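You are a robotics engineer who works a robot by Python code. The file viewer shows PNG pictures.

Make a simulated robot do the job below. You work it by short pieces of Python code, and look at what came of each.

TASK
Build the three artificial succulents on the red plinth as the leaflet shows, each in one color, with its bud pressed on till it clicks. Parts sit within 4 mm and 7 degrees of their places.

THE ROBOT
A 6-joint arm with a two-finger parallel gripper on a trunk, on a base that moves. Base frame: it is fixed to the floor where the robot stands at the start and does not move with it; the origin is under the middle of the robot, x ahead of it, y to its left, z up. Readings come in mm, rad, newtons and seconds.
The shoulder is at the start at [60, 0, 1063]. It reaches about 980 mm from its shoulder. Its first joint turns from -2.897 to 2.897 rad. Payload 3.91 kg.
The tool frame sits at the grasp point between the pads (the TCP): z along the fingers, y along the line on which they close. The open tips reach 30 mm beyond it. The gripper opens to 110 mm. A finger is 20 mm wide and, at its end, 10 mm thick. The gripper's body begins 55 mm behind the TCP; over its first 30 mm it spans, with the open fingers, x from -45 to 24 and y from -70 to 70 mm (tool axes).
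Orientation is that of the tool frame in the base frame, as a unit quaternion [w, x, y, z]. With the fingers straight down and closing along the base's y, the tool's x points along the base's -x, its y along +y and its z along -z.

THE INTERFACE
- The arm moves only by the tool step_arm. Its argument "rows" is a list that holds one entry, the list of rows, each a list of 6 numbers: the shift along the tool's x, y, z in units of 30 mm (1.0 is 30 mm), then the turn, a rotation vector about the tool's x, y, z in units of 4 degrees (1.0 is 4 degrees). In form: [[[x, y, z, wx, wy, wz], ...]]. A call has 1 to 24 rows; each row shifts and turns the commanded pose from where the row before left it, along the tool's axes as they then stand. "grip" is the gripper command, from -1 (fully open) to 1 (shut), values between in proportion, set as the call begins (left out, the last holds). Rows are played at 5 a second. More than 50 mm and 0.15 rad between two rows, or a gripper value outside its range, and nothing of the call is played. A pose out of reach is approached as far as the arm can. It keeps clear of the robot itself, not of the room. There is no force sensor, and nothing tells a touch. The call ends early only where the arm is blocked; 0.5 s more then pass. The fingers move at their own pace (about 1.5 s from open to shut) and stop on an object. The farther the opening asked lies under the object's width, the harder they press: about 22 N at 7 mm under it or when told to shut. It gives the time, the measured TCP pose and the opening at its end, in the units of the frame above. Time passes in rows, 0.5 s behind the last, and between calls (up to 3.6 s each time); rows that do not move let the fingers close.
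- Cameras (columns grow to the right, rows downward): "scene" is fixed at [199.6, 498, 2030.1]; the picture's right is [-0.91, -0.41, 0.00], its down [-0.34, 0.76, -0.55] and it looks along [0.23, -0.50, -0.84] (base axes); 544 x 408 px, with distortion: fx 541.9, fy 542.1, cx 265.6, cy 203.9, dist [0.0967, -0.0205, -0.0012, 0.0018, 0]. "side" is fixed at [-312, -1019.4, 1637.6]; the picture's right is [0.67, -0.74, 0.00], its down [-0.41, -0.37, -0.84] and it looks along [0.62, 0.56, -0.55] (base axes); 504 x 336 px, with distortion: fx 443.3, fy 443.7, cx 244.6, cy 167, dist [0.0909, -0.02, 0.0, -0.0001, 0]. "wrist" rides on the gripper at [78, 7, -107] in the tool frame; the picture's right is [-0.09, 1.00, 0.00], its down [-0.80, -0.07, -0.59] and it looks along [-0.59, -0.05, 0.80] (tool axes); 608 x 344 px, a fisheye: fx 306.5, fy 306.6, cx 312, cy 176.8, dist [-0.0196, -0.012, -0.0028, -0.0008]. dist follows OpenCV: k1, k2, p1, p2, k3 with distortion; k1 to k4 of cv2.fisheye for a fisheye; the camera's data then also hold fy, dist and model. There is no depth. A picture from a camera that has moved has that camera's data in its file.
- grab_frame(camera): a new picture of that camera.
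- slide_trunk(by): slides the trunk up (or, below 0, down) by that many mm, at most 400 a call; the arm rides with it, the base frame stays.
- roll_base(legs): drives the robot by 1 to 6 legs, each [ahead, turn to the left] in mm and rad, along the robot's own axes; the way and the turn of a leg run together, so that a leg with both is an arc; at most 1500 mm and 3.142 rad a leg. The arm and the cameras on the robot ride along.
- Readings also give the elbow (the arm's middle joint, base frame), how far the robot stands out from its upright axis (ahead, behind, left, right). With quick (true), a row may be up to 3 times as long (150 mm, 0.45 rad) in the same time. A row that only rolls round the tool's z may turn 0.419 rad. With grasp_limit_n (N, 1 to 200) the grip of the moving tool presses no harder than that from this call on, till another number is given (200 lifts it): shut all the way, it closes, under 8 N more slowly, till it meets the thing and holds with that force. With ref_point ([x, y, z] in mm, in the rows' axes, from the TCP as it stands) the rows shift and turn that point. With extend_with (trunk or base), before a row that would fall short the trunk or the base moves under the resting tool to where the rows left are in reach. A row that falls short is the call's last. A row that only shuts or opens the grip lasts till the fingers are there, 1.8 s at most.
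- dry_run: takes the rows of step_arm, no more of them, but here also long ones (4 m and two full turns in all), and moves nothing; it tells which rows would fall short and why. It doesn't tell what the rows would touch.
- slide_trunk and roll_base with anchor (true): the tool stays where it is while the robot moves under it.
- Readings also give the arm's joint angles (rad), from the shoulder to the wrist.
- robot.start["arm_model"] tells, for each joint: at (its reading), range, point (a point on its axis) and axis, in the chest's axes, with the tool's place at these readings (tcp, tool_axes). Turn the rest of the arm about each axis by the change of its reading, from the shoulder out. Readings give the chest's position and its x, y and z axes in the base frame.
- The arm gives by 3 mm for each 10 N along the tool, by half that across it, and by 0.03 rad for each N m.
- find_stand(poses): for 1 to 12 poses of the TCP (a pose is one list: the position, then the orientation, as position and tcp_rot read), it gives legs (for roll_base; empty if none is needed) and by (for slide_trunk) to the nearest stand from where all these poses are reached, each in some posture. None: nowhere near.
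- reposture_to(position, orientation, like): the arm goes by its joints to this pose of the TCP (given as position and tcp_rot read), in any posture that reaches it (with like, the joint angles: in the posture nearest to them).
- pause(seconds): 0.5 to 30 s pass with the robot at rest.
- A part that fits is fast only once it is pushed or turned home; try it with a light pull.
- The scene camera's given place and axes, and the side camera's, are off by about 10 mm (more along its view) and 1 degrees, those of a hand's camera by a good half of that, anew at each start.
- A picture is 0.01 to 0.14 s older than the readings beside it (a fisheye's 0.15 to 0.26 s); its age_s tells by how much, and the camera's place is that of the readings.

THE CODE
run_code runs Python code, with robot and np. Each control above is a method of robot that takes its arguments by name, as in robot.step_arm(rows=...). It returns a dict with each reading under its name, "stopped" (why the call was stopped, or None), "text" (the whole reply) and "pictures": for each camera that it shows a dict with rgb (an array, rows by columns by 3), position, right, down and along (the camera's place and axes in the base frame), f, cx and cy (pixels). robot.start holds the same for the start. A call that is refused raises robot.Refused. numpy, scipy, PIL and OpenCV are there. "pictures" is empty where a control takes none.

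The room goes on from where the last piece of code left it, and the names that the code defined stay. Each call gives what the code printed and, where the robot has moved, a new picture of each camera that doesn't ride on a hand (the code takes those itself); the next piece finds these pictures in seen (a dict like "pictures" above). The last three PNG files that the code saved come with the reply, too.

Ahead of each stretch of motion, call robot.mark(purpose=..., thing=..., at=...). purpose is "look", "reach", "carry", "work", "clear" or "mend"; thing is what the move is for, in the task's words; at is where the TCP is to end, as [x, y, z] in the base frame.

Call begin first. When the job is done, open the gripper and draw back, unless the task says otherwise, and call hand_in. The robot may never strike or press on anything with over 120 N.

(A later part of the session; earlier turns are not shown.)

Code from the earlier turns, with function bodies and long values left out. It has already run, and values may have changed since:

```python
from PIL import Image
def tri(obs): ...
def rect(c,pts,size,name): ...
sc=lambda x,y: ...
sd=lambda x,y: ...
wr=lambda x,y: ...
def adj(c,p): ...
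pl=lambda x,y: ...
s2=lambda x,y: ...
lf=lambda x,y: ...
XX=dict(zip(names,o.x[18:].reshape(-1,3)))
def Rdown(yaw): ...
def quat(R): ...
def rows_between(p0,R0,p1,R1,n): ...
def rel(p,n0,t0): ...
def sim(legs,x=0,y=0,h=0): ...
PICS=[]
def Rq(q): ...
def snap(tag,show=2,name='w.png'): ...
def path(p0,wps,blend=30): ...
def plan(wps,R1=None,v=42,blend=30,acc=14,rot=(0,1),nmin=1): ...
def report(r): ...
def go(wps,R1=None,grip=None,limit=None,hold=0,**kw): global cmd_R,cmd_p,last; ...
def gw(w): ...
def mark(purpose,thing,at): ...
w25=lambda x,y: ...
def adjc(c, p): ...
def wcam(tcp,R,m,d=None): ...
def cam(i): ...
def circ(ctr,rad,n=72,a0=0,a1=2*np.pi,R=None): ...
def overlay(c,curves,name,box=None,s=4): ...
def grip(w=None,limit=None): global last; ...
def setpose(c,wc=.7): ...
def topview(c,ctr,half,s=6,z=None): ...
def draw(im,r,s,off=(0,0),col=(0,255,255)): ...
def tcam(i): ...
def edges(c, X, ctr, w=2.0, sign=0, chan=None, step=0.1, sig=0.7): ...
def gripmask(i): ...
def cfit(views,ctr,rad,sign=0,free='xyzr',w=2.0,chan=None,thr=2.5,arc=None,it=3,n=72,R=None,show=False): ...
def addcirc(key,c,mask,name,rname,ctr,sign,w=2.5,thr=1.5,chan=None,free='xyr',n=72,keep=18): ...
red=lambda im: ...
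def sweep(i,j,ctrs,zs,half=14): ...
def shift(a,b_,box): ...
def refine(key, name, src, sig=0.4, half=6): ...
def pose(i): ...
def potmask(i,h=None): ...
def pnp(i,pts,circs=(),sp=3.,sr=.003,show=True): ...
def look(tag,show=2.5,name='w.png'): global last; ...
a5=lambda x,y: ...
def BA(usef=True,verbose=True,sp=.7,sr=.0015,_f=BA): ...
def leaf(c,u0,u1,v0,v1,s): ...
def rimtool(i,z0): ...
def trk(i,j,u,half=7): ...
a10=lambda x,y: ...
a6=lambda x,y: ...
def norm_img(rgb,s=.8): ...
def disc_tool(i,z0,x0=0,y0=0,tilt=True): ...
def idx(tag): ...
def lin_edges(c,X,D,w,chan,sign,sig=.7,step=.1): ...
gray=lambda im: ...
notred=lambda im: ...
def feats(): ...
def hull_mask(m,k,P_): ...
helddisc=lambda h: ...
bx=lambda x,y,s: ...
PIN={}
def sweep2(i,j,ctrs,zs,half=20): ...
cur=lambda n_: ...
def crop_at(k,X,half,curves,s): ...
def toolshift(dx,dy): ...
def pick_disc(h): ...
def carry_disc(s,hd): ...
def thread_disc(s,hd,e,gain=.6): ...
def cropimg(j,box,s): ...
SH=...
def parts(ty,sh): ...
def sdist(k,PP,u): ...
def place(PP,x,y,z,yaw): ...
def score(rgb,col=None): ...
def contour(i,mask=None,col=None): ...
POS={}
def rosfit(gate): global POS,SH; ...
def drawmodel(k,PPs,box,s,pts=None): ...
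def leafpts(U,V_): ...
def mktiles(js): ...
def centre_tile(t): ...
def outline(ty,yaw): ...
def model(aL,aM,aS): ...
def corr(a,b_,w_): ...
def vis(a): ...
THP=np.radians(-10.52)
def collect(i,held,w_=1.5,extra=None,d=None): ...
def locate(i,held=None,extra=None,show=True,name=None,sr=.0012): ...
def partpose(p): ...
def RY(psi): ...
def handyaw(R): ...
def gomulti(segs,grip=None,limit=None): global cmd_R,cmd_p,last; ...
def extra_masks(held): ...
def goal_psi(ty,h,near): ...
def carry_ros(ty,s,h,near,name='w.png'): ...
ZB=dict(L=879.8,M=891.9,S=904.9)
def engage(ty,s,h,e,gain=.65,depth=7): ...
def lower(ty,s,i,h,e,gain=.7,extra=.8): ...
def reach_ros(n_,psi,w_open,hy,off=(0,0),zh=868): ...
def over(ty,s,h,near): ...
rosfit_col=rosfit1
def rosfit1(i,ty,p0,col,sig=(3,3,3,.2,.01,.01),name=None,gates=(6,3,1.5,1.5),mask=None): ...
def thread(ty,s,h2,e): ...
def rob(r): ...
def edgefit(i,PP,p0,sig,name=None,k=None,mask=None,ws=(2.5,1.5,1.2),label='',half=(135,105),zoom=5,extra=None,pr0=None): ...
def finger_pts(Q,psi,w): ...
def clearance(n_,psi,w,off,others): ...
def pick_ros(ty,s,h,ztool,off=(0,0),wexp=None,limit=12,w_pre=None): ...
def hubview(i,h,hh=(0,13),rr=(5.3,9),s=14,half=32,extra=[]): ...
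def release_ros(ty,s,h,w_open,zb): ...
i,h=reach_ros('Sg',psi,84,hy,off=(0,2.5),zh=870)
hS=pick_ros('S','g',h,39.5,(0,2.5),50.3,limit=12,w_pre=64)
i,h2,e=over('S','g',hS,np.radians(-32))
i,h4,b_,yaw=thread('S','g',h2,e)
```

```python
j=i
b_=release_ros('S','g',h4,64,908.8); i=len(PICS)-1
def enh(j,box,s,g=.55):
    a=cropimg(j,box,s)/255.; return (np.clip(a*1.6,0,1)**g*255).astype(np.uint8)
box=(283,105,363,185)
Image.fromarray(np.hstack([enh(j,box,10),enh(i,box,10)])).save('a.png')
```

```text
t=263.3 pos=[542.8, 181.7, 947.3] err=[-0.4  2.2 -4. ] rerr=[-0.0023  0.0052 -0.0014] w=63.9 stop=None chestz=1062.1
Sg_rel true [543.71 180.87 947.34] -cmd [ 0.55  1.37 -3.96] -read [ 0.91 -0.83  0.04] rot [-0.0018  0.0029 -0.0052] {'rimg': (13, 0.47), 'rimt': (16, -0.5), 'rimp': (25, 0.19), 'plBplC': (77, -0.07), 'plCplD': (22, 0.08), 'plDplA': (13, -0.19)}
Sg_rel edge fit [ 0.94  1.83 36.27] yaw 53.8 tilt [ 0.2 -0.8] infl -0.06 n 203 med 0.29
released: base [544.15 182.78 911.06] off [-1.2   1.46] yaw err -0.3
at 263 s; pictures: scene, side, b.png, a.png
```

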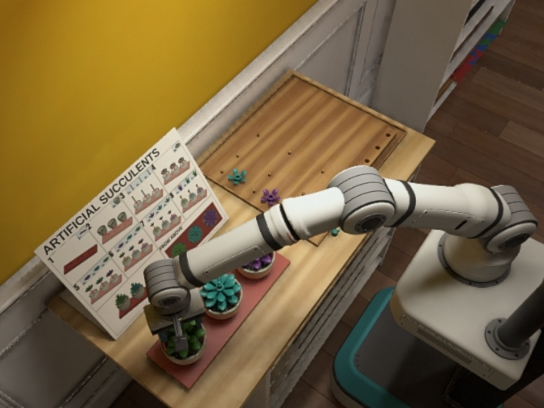

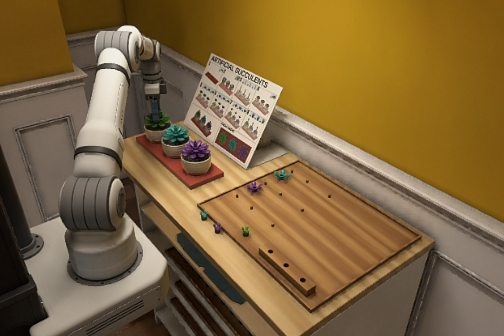

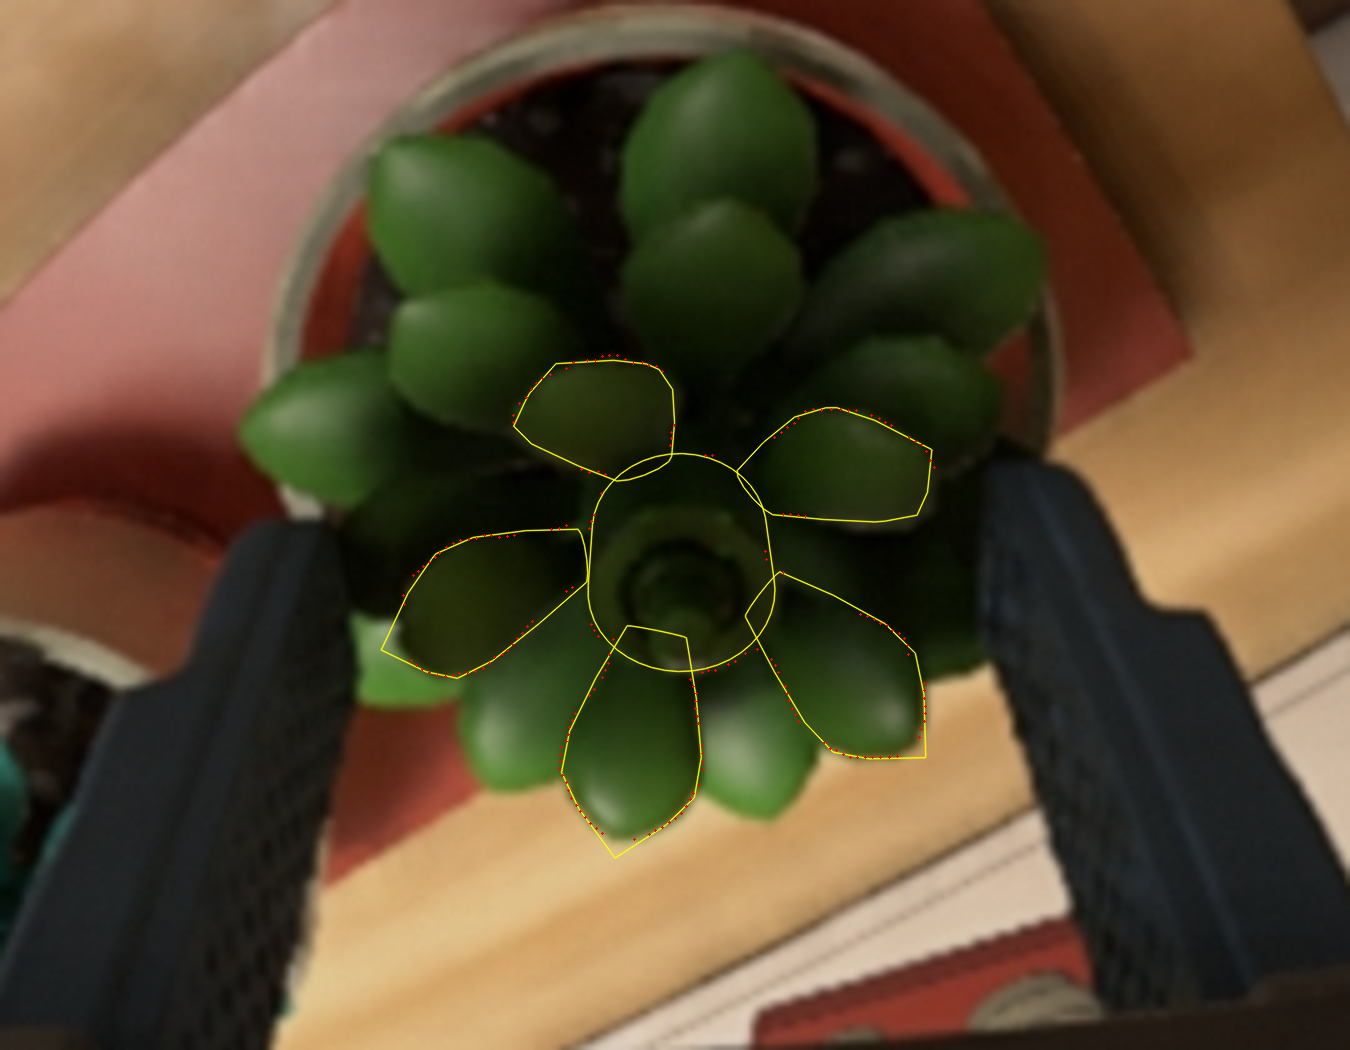

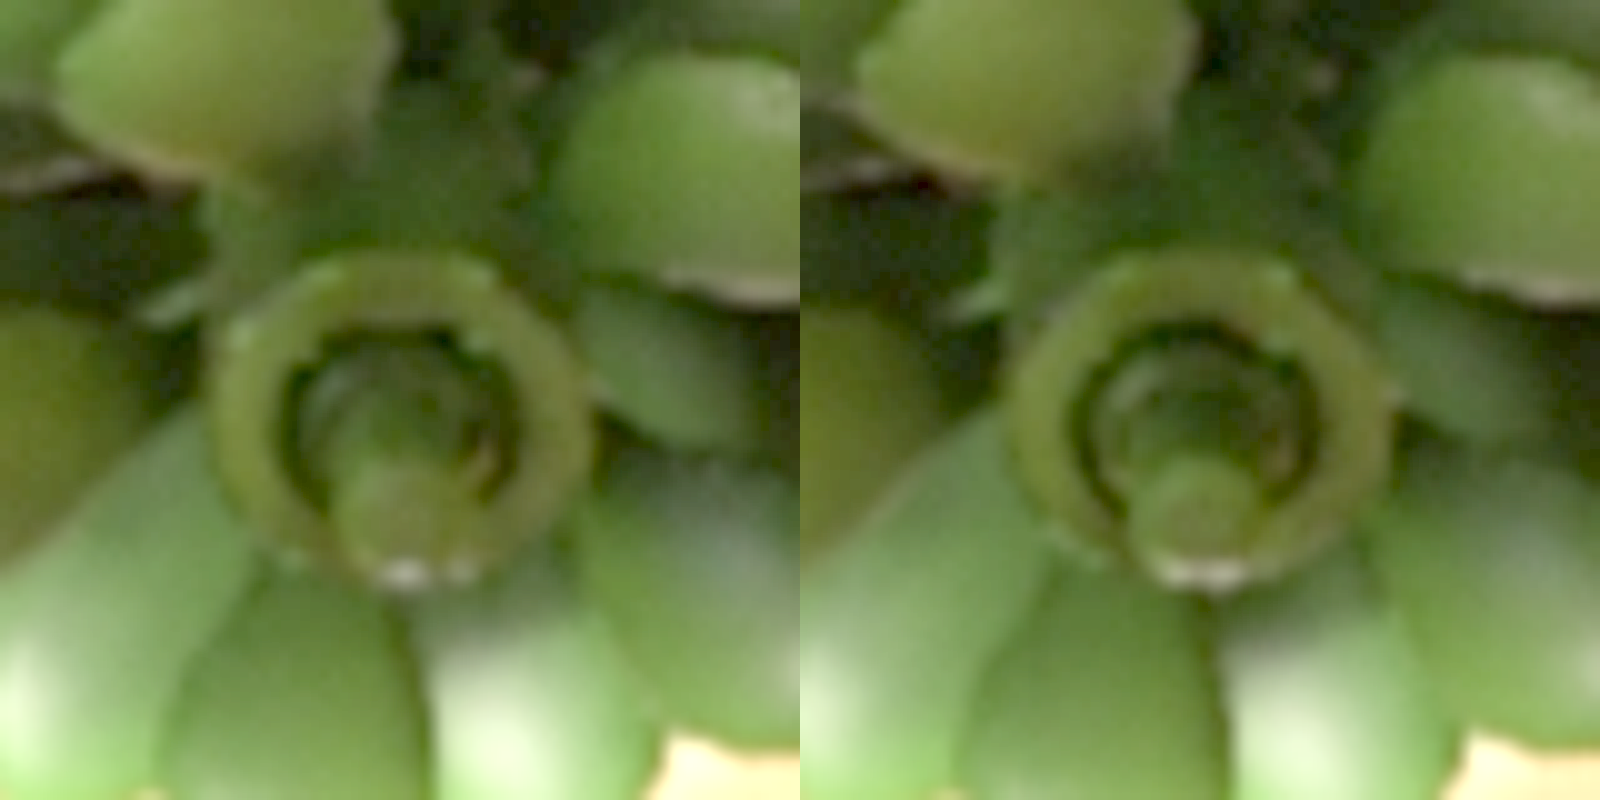

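```python
psi=np.radians(21.4); hy=POS['St'][2]-THP-psi
print(np.degrees(hy))
i,h=reach_ros('St',psi,64,hy,off=(0,-2.2),zh=870)
```

```text
17.978716838210907
t=266.9 pos=[665.3, -298.7, 867.4] err=[ 0.1  2.6 -2.6] rerr=[-0.0022  0.0018 -0.0037] w=63.9 stop=None chestz=1062.1
S in tool [ 1.24 -2.83 61.26] yaw 17.7 tilt [-0.1 -0.4] n 306 med 0.44
St_hover edge fit [ 1.1  -2.71 61.25] yaw 17.5 tilt [ 0.2 -0.4] infl 0.17 n 225 med 0.34
at 267 s; pictures: scene, side, w.png, a.png
```

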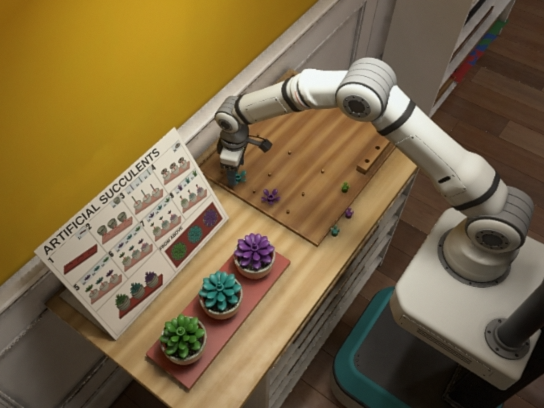

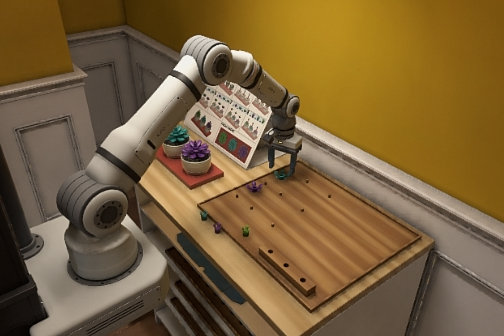

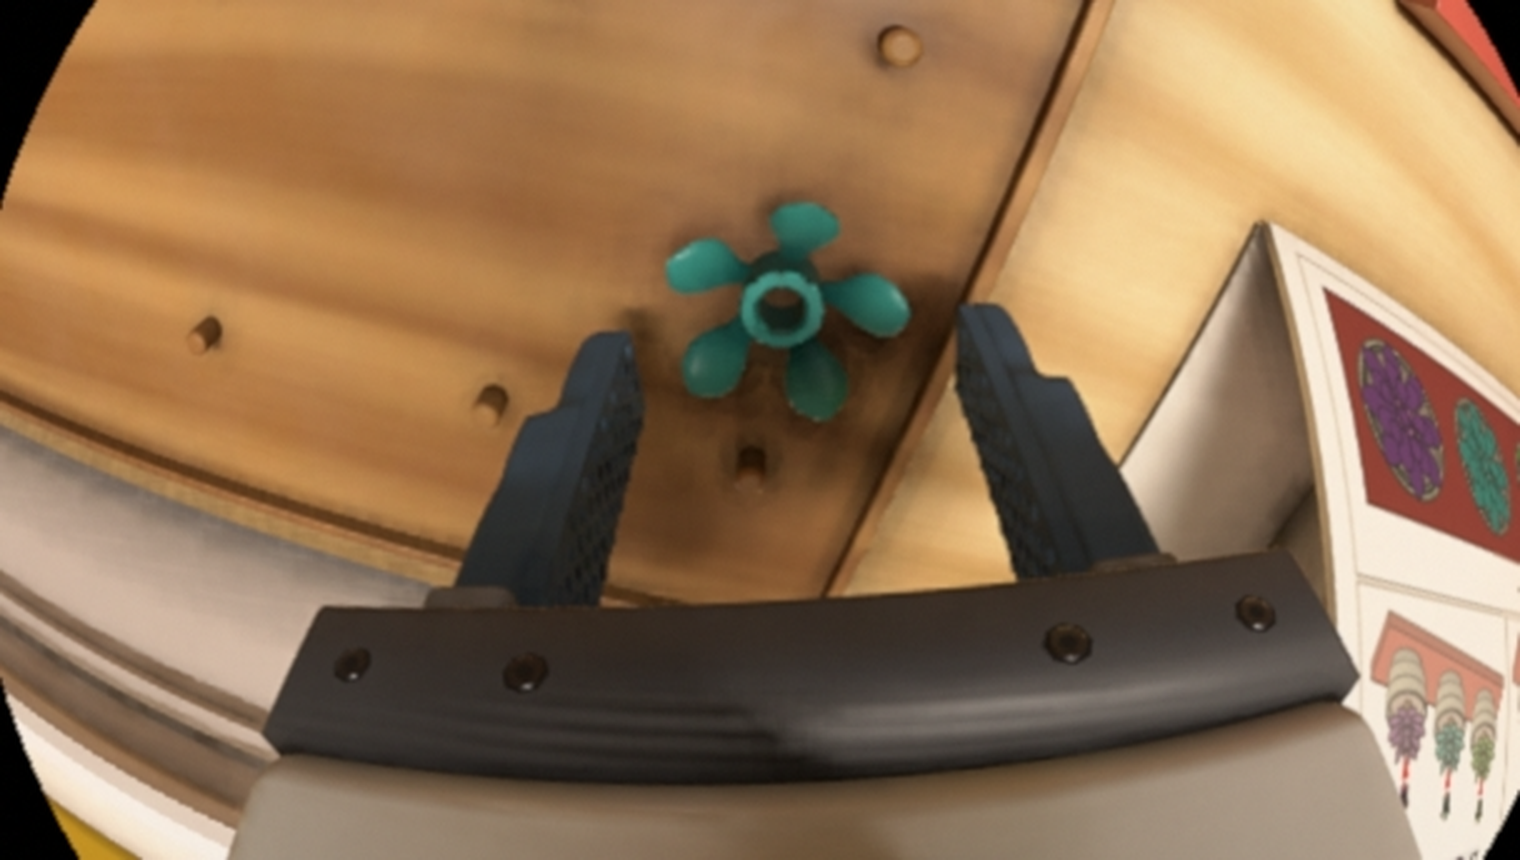

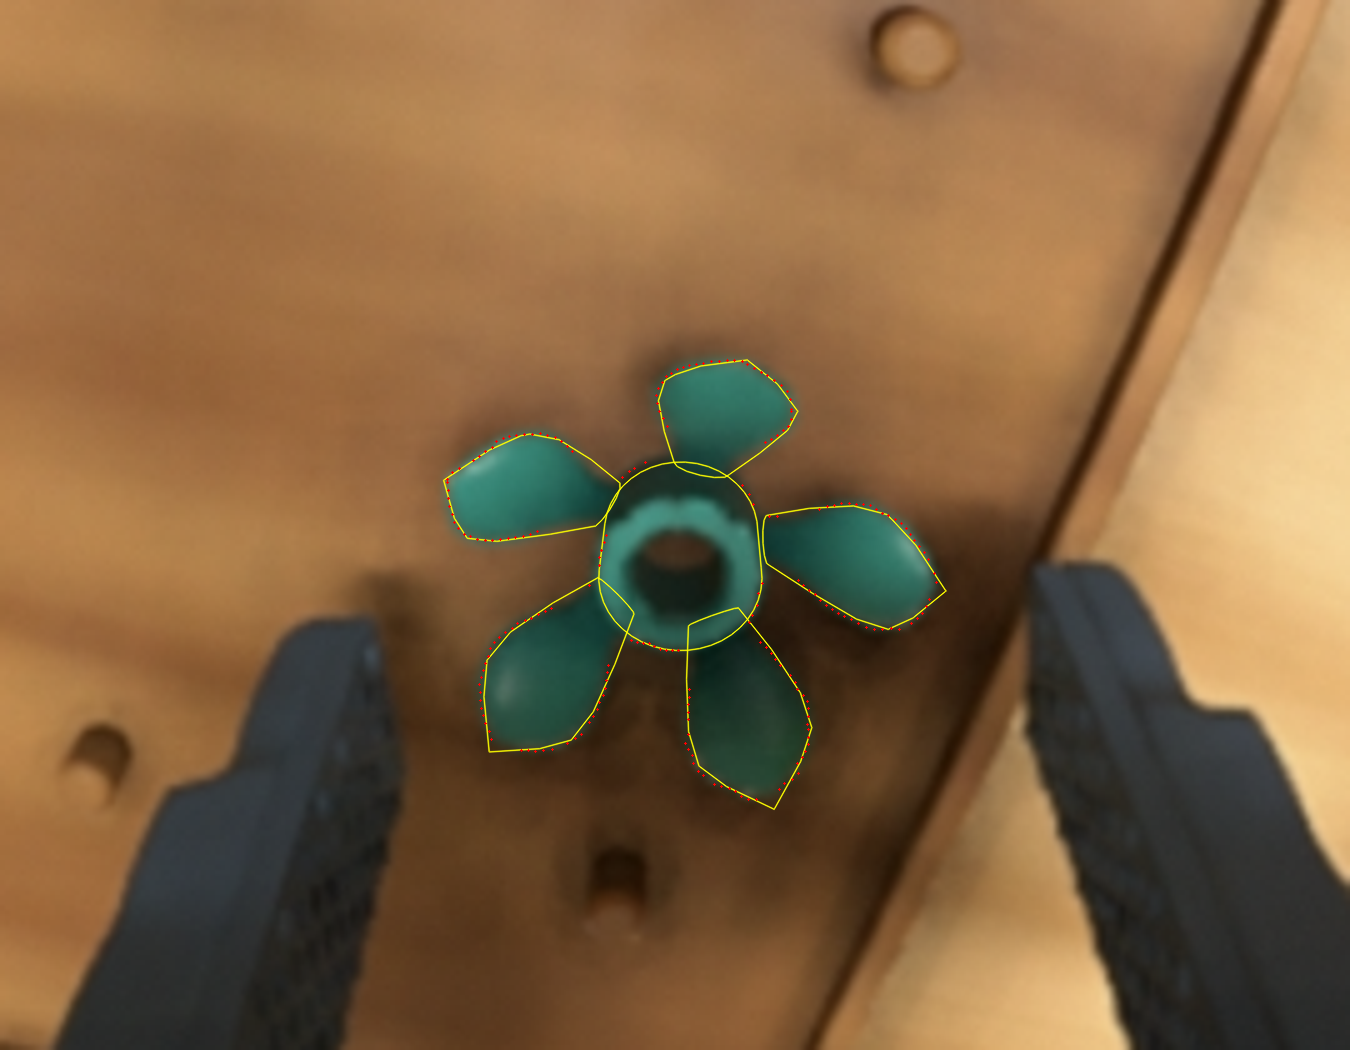

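```python
hS=pick_ros('S','t',h,38.8,(0,-2.2),50.4,limit=12)
assert np.abs(hS[4:]).max()<.06 and abs(hS[0])<2.5
i,h2,e=over('S','t',hS,np.radians(4))
```

```text
t=268.4 pos=[662.9, -299.4, 843.8] err=[-1.5  2.5 -3.7] rerr=[-0.002  -0.0002 -0.0037] w=63.9 stop=None chestz=1062.1
t=269.6 pos=[663.8, -299.9, 843.1] err=[-0.6  2.  -4.4] rerr=[-0.0022  0.0018 -0.0037] w=50.7 stop=None chestz=1062.1
S in tool [-0.76 -1.97 38.41] yaw 17.9 tilt [-0.1 -0.2] n 267 med 0.33
St_grip edge fit [-1.8  -1.76 38.41] yaw 18.1 tilt [ 0.6 -2.1] infl 0.1 n 215 med 0.34
t=272.8 pos=[518.8, 57.9, 972.6] err=[-0.7  3.9 -4.7] rerr=[-0.004   0.0002  0.0047] w=50.5 stop=None chestz=1062.1
psi 3.9
St_over edge fit [-1.53 -1.85 38.41] yaw 18.2 tilt [ 0.9 -2.6] infl -0.68 n 188 med 0.32
St_over true [518.8   55.93 973.5 ] -cmd [-0.74  1.96 -3.82] -read [ 0.6  -0.07  1.6 ] rot [-0.0035 -0.0001  0.0036] {'rimg': (36, -0.01), 'rimt': (30, -0.15), 'rimp': (38, -0.11), 'plAplB': (6, -0.21), 'plBplC': (68, 0.1), 'plCplD': (6, -0.02), 'plDplA': (15, -0.08)}
to pin (tool) [-1.38 -0.6   4.69]
at 273 s; pictures: scene, side, b.png, w.png, a.png
```

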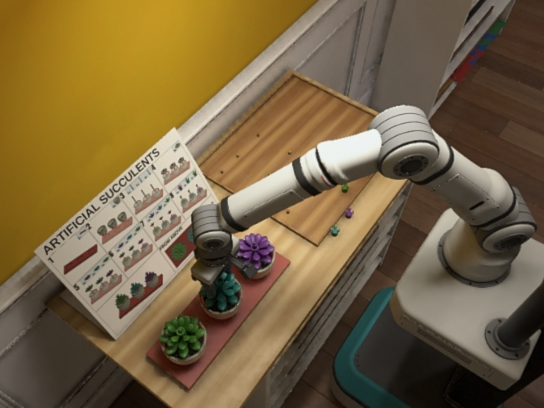

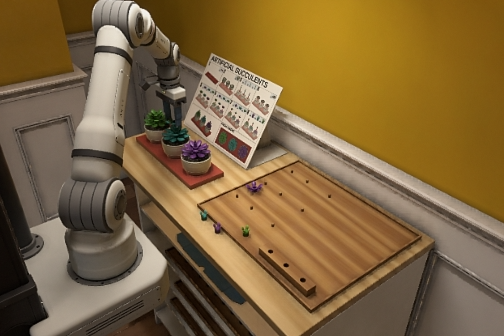

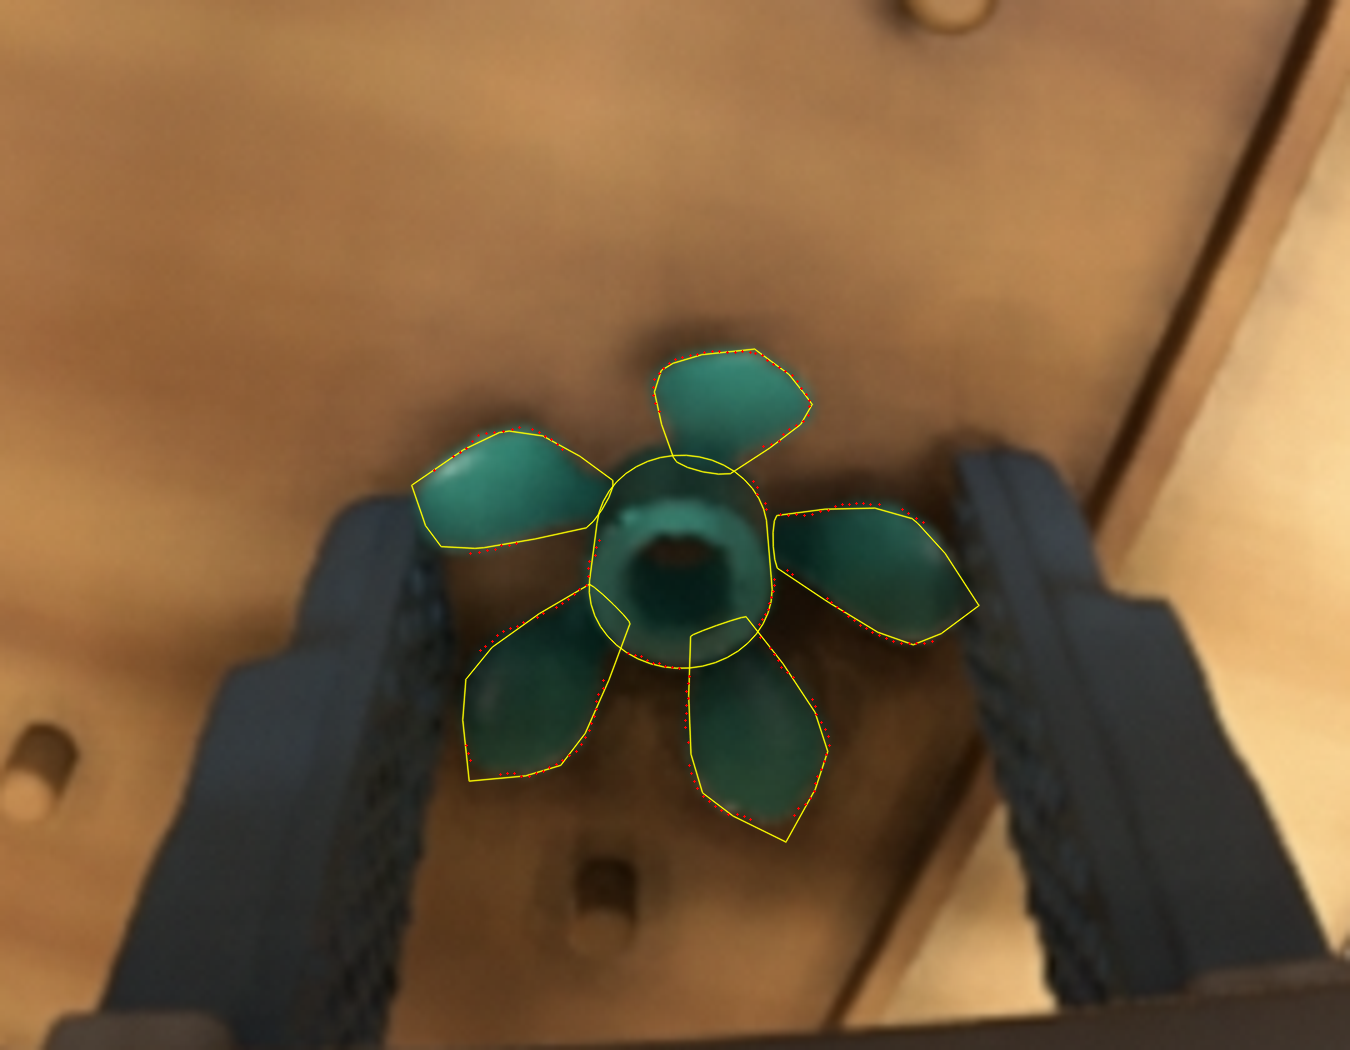

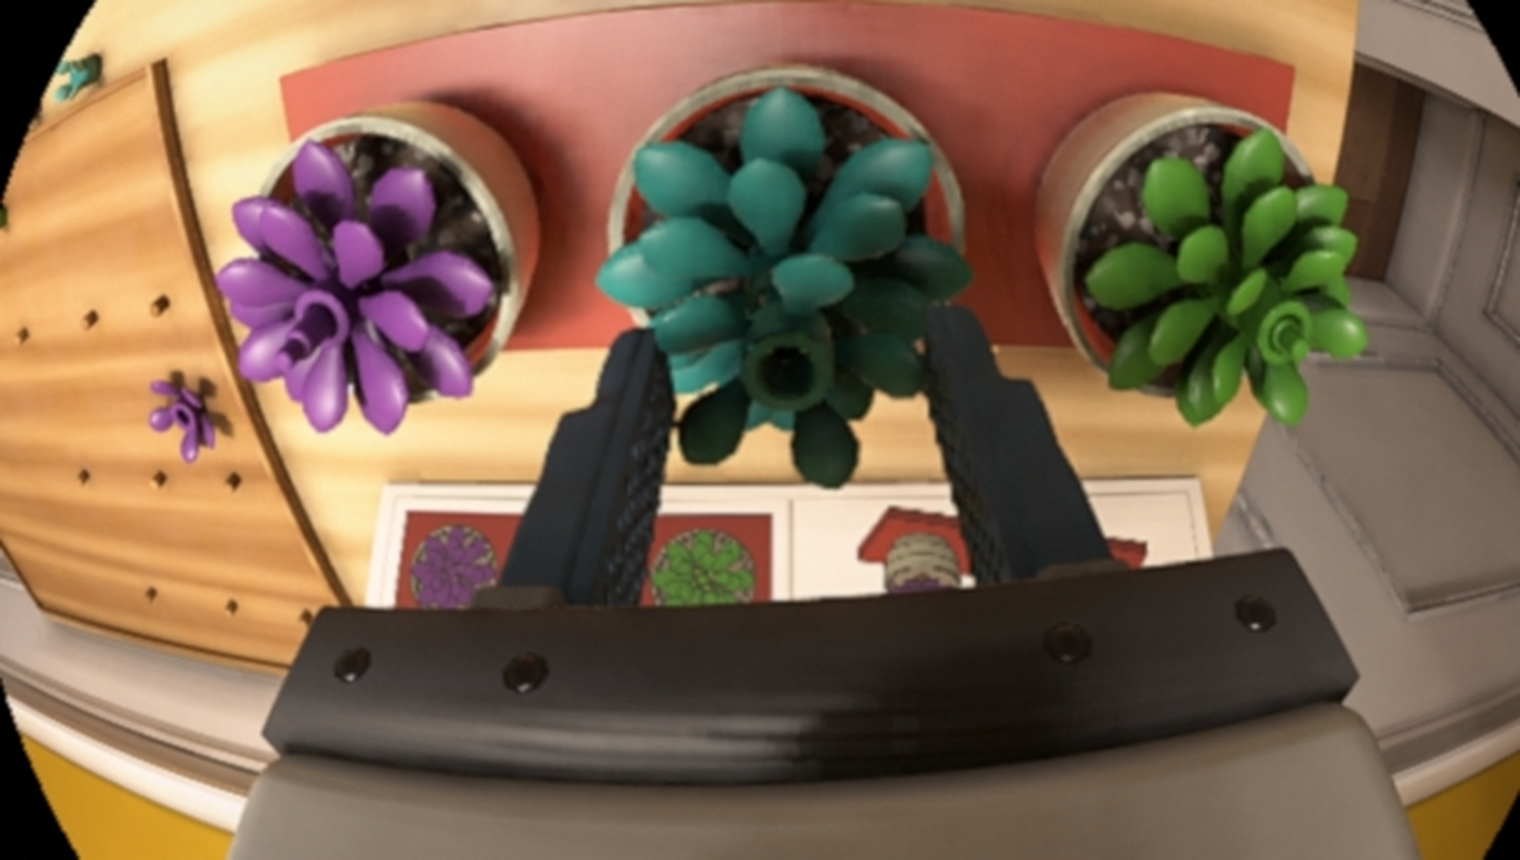

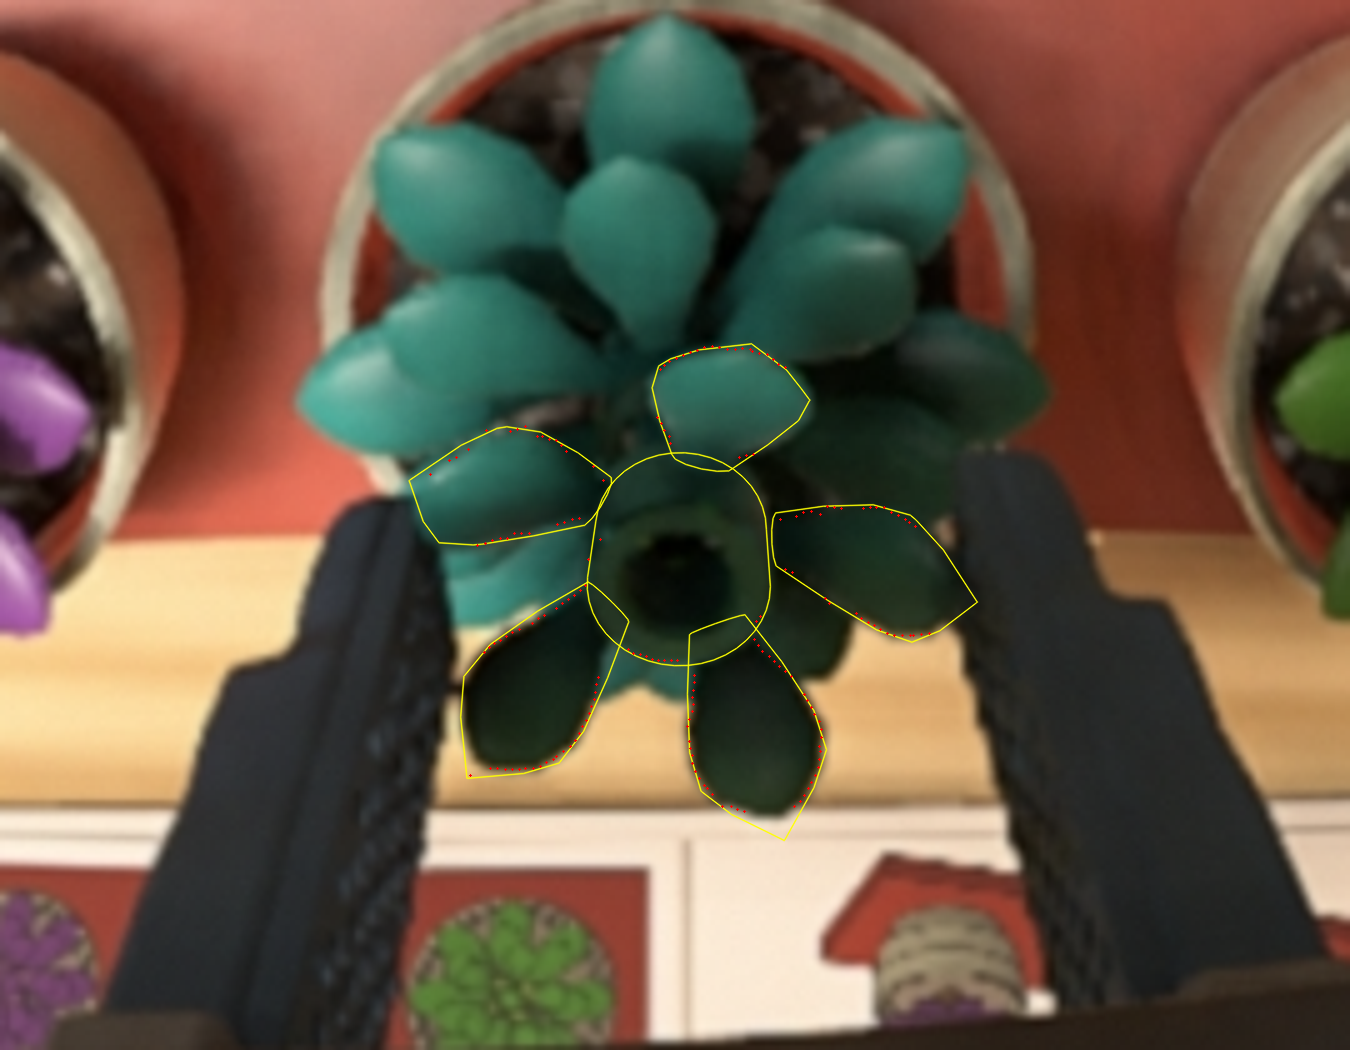

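```python
g=h2.copy(); g[4:]=0; g[2]=39.2; g[0]=-1.2
h2=edgefit(i,parts('S',SH['S']),g,(2,2,.03,.1,.002,.002),None)
t_,R_=pose(i); e=R_.T@(PIN['t']-t_)-h2[:3]; print(e.round(2))
_rf=rosfit1
def rosfit1(i,ty,p0,col,sig=(3,3,3,.2,.01,.01),name=None,gates=(6,3,1.5,1.5),mask=None):
    p=np.array(p0,float); sig=np.array(sig,float)
    if len(gates)==4: p=rosfit_col(i,ty,p0,col,sig,None,gates,mask); p[4:]=0
    sig[2]=.03
    if ty=='S': sig[4:]=.004
    return edgefit(i,parts(ty,SH[ty]),p,sig,name,mask=mask,label=PICS[i]['tag'])
ZB['S']=909.4
i,h4,b_,yaw=thread('S','t',h2,e)
Image.fromarray(enh(i,(275,105,355,185),10)).save('b.png')
```

```text
edge fit [-1.55 -1.63 39.2 ] yaw 17.1 tilt [-0. -0.] infl -0.3 n 175 med 0.3
[-1.36 -0.82  3.91]
t=274.3 pos=[520.5, 56.6, 961.7] err=[ 0.1  3.3 -4.7] rerr=[-0.004   0.0002  0.0047] w=50.5 stop=None chestz=1062.1
St_on edge fit [-1.3  -1.54 39.2 ] yaw 16.8 tilt [-0.1  0.1] infl -0.04 n 162 med 0.32
St_on true [520.06  55.27 962.58] -cmd [-0.3   1.93 -3.83] -read [-0.34 -1.23  0.58] rot [-0.0033  0.0003  0.0035] {'rimg': (36, 0.0), 'rimt': (29, -0.02), 'rimp': (39, -0.02), 'plAplB': (6, -0.23), 'plBplC': (66, -0.0), 'plCplD': (6, 0.04), 'plDplA': (11, 0.01)}
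to pin (tool) [-0.31 -0.44 -7.02]
t=276.2 pos=[520.4, 54.8, 948.7] err=[-0.1  1.8 -2.9] rerr=[-0.004   0.0002  0.0047] w=50.5 stop=None chestz=1062.2
St_down edge fit [-1.33 -1.78 39.2 ] yaw 17.2 tilt [-0.   0.1] infl 0.33 n 175 med 0.3
St_down true [520.17  53.97 949.76] -cmd [-0.37  0.96 -1.87] -read [-0.23 -0.83  1.06] rot [-0.003   0.0003  0.0036] {'rimg': (40, 0.0), 'rimt': (30, -0.09), 'rimp': (39, -0.02), 'plAplB': (6, -0.23), 'plBplC': (69, -0.0), 'plCplD': (5, 0.0), 'plDplA': (12, -0.01)}
base [521.28  51.94 910.57] off [-0.14 -1.48] yaw err -0.7
at 277 s; pictures: scene, side, w.png, a.png, b.png
```

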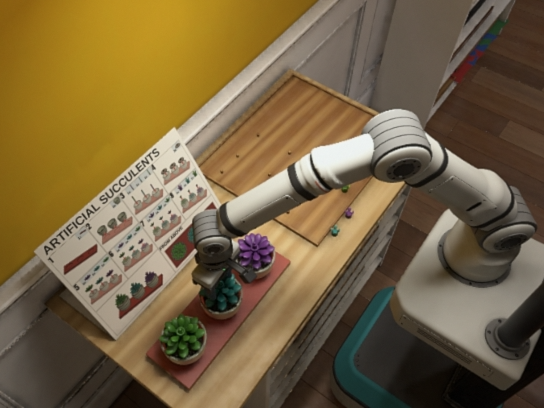

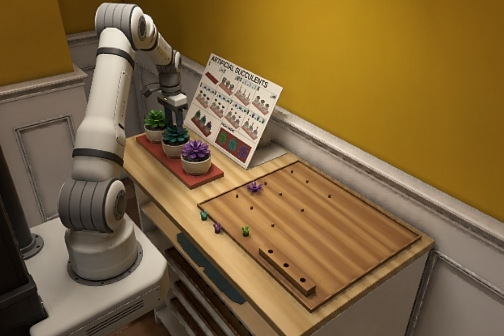

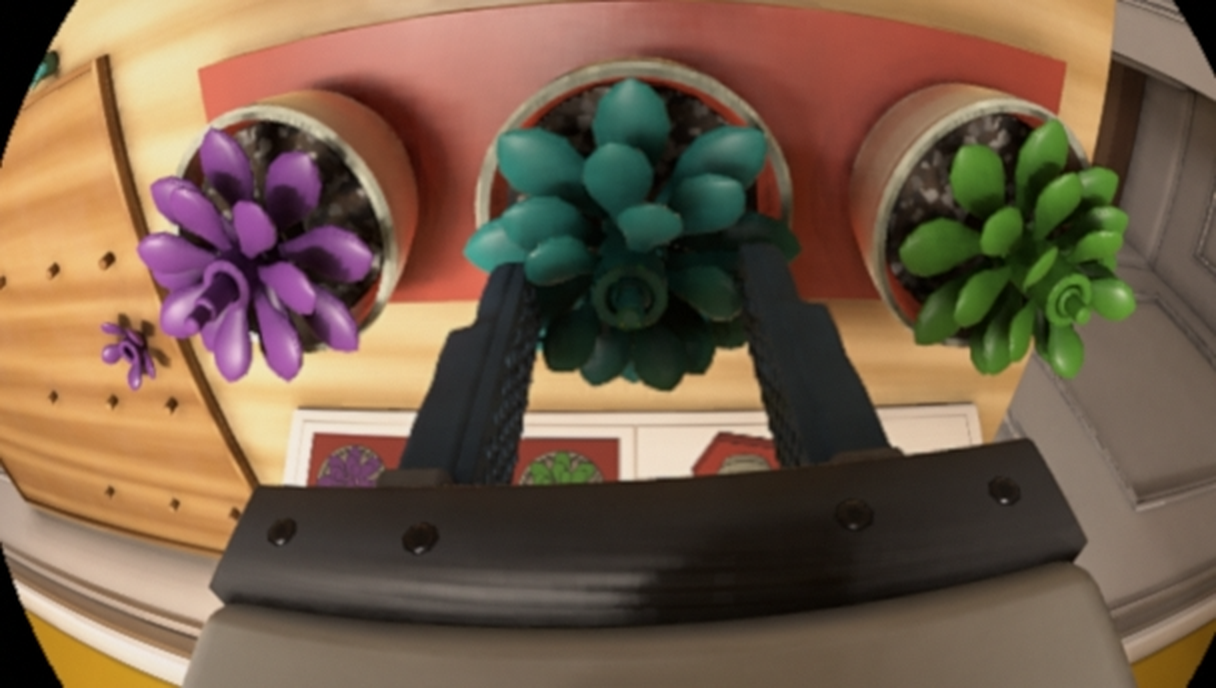

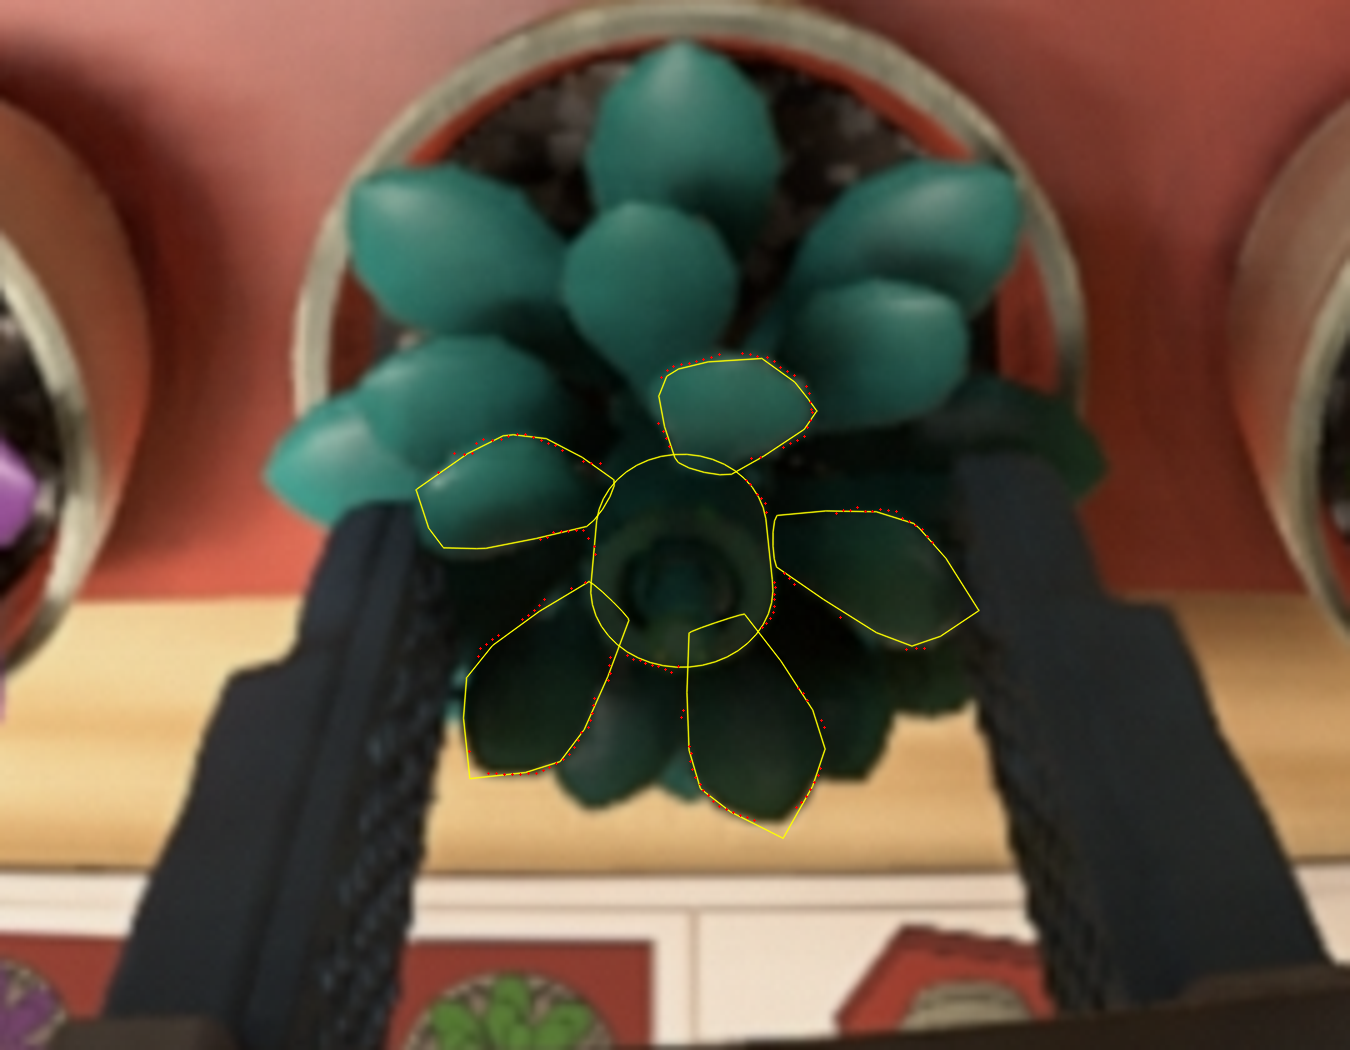

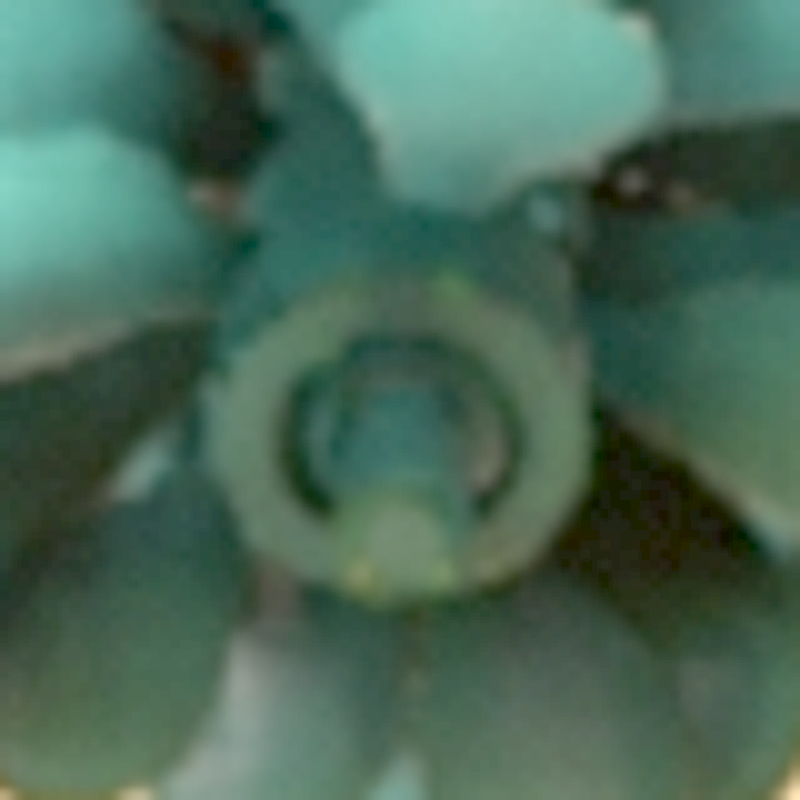

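```python
b_=release_ros('S','t',h4,64,910.2)
assert np.abs(b_-XX['rimt'])[:2].max()<2.5
psi=np.radians(2.0); hy=POS['Sp'][2]-THP-psi
print(np.degrees(hy))
i,h=reach_ros('Sp',psi,64,hy,off=(0,2.0),zh=870)
```

```text
t=277.5 pos=[519.4, 55.0, 948.0] err=[-1.1  2.  -3.6] rerr=[-0.0039  0.0022 -0.0073] w=64.5 stop=None chestz=1062.1
St_rel true [520.26  53.88 948.32] -cmd [-0.27  0.88 -3.31] -read [ 0.86 -1.12  0.32] rot [-0.0026  0.0011 -0.005 ] {'rimg': (41, -0.0), 'rimt': (29, 0.0), 'rimp': (39, -0.11), 'plAplB': (5, -0.16), 'plBplC': (70, 0.01), 'plCplD': (5, 0.17), 'plDplA': (5, 0.0)}
St_rel edge fit [-1.43 -1.83 38.08] yaw 17.4 tilt [-0.2  0.5] infl 0.4 n 216 med 0.31
released: base [521.42  51.79 910.24] off [ 0.   -1.62] yaw err -1.0
53.91871739057361
t=280.3 pos=[551.0, -281.6, 865.8] err=[-0.8  2.6 -4.2] rerr=[-0.0041 -0.0017  0.0005] w=64.5 stop=None chestz=1062.1
S in tool [-0.22  0.3  62.25] yaw 53.8 tilt [0.4 0. ] n 280 med 0.51
Sp_hover edge fit [-0.15  0.21 62.25] yaw 54.3 tilt [0. 0.] infl 0.41 n 224 med 0.26
at 281 s; pictures: scene, side, b.png, w.png, a.png
```

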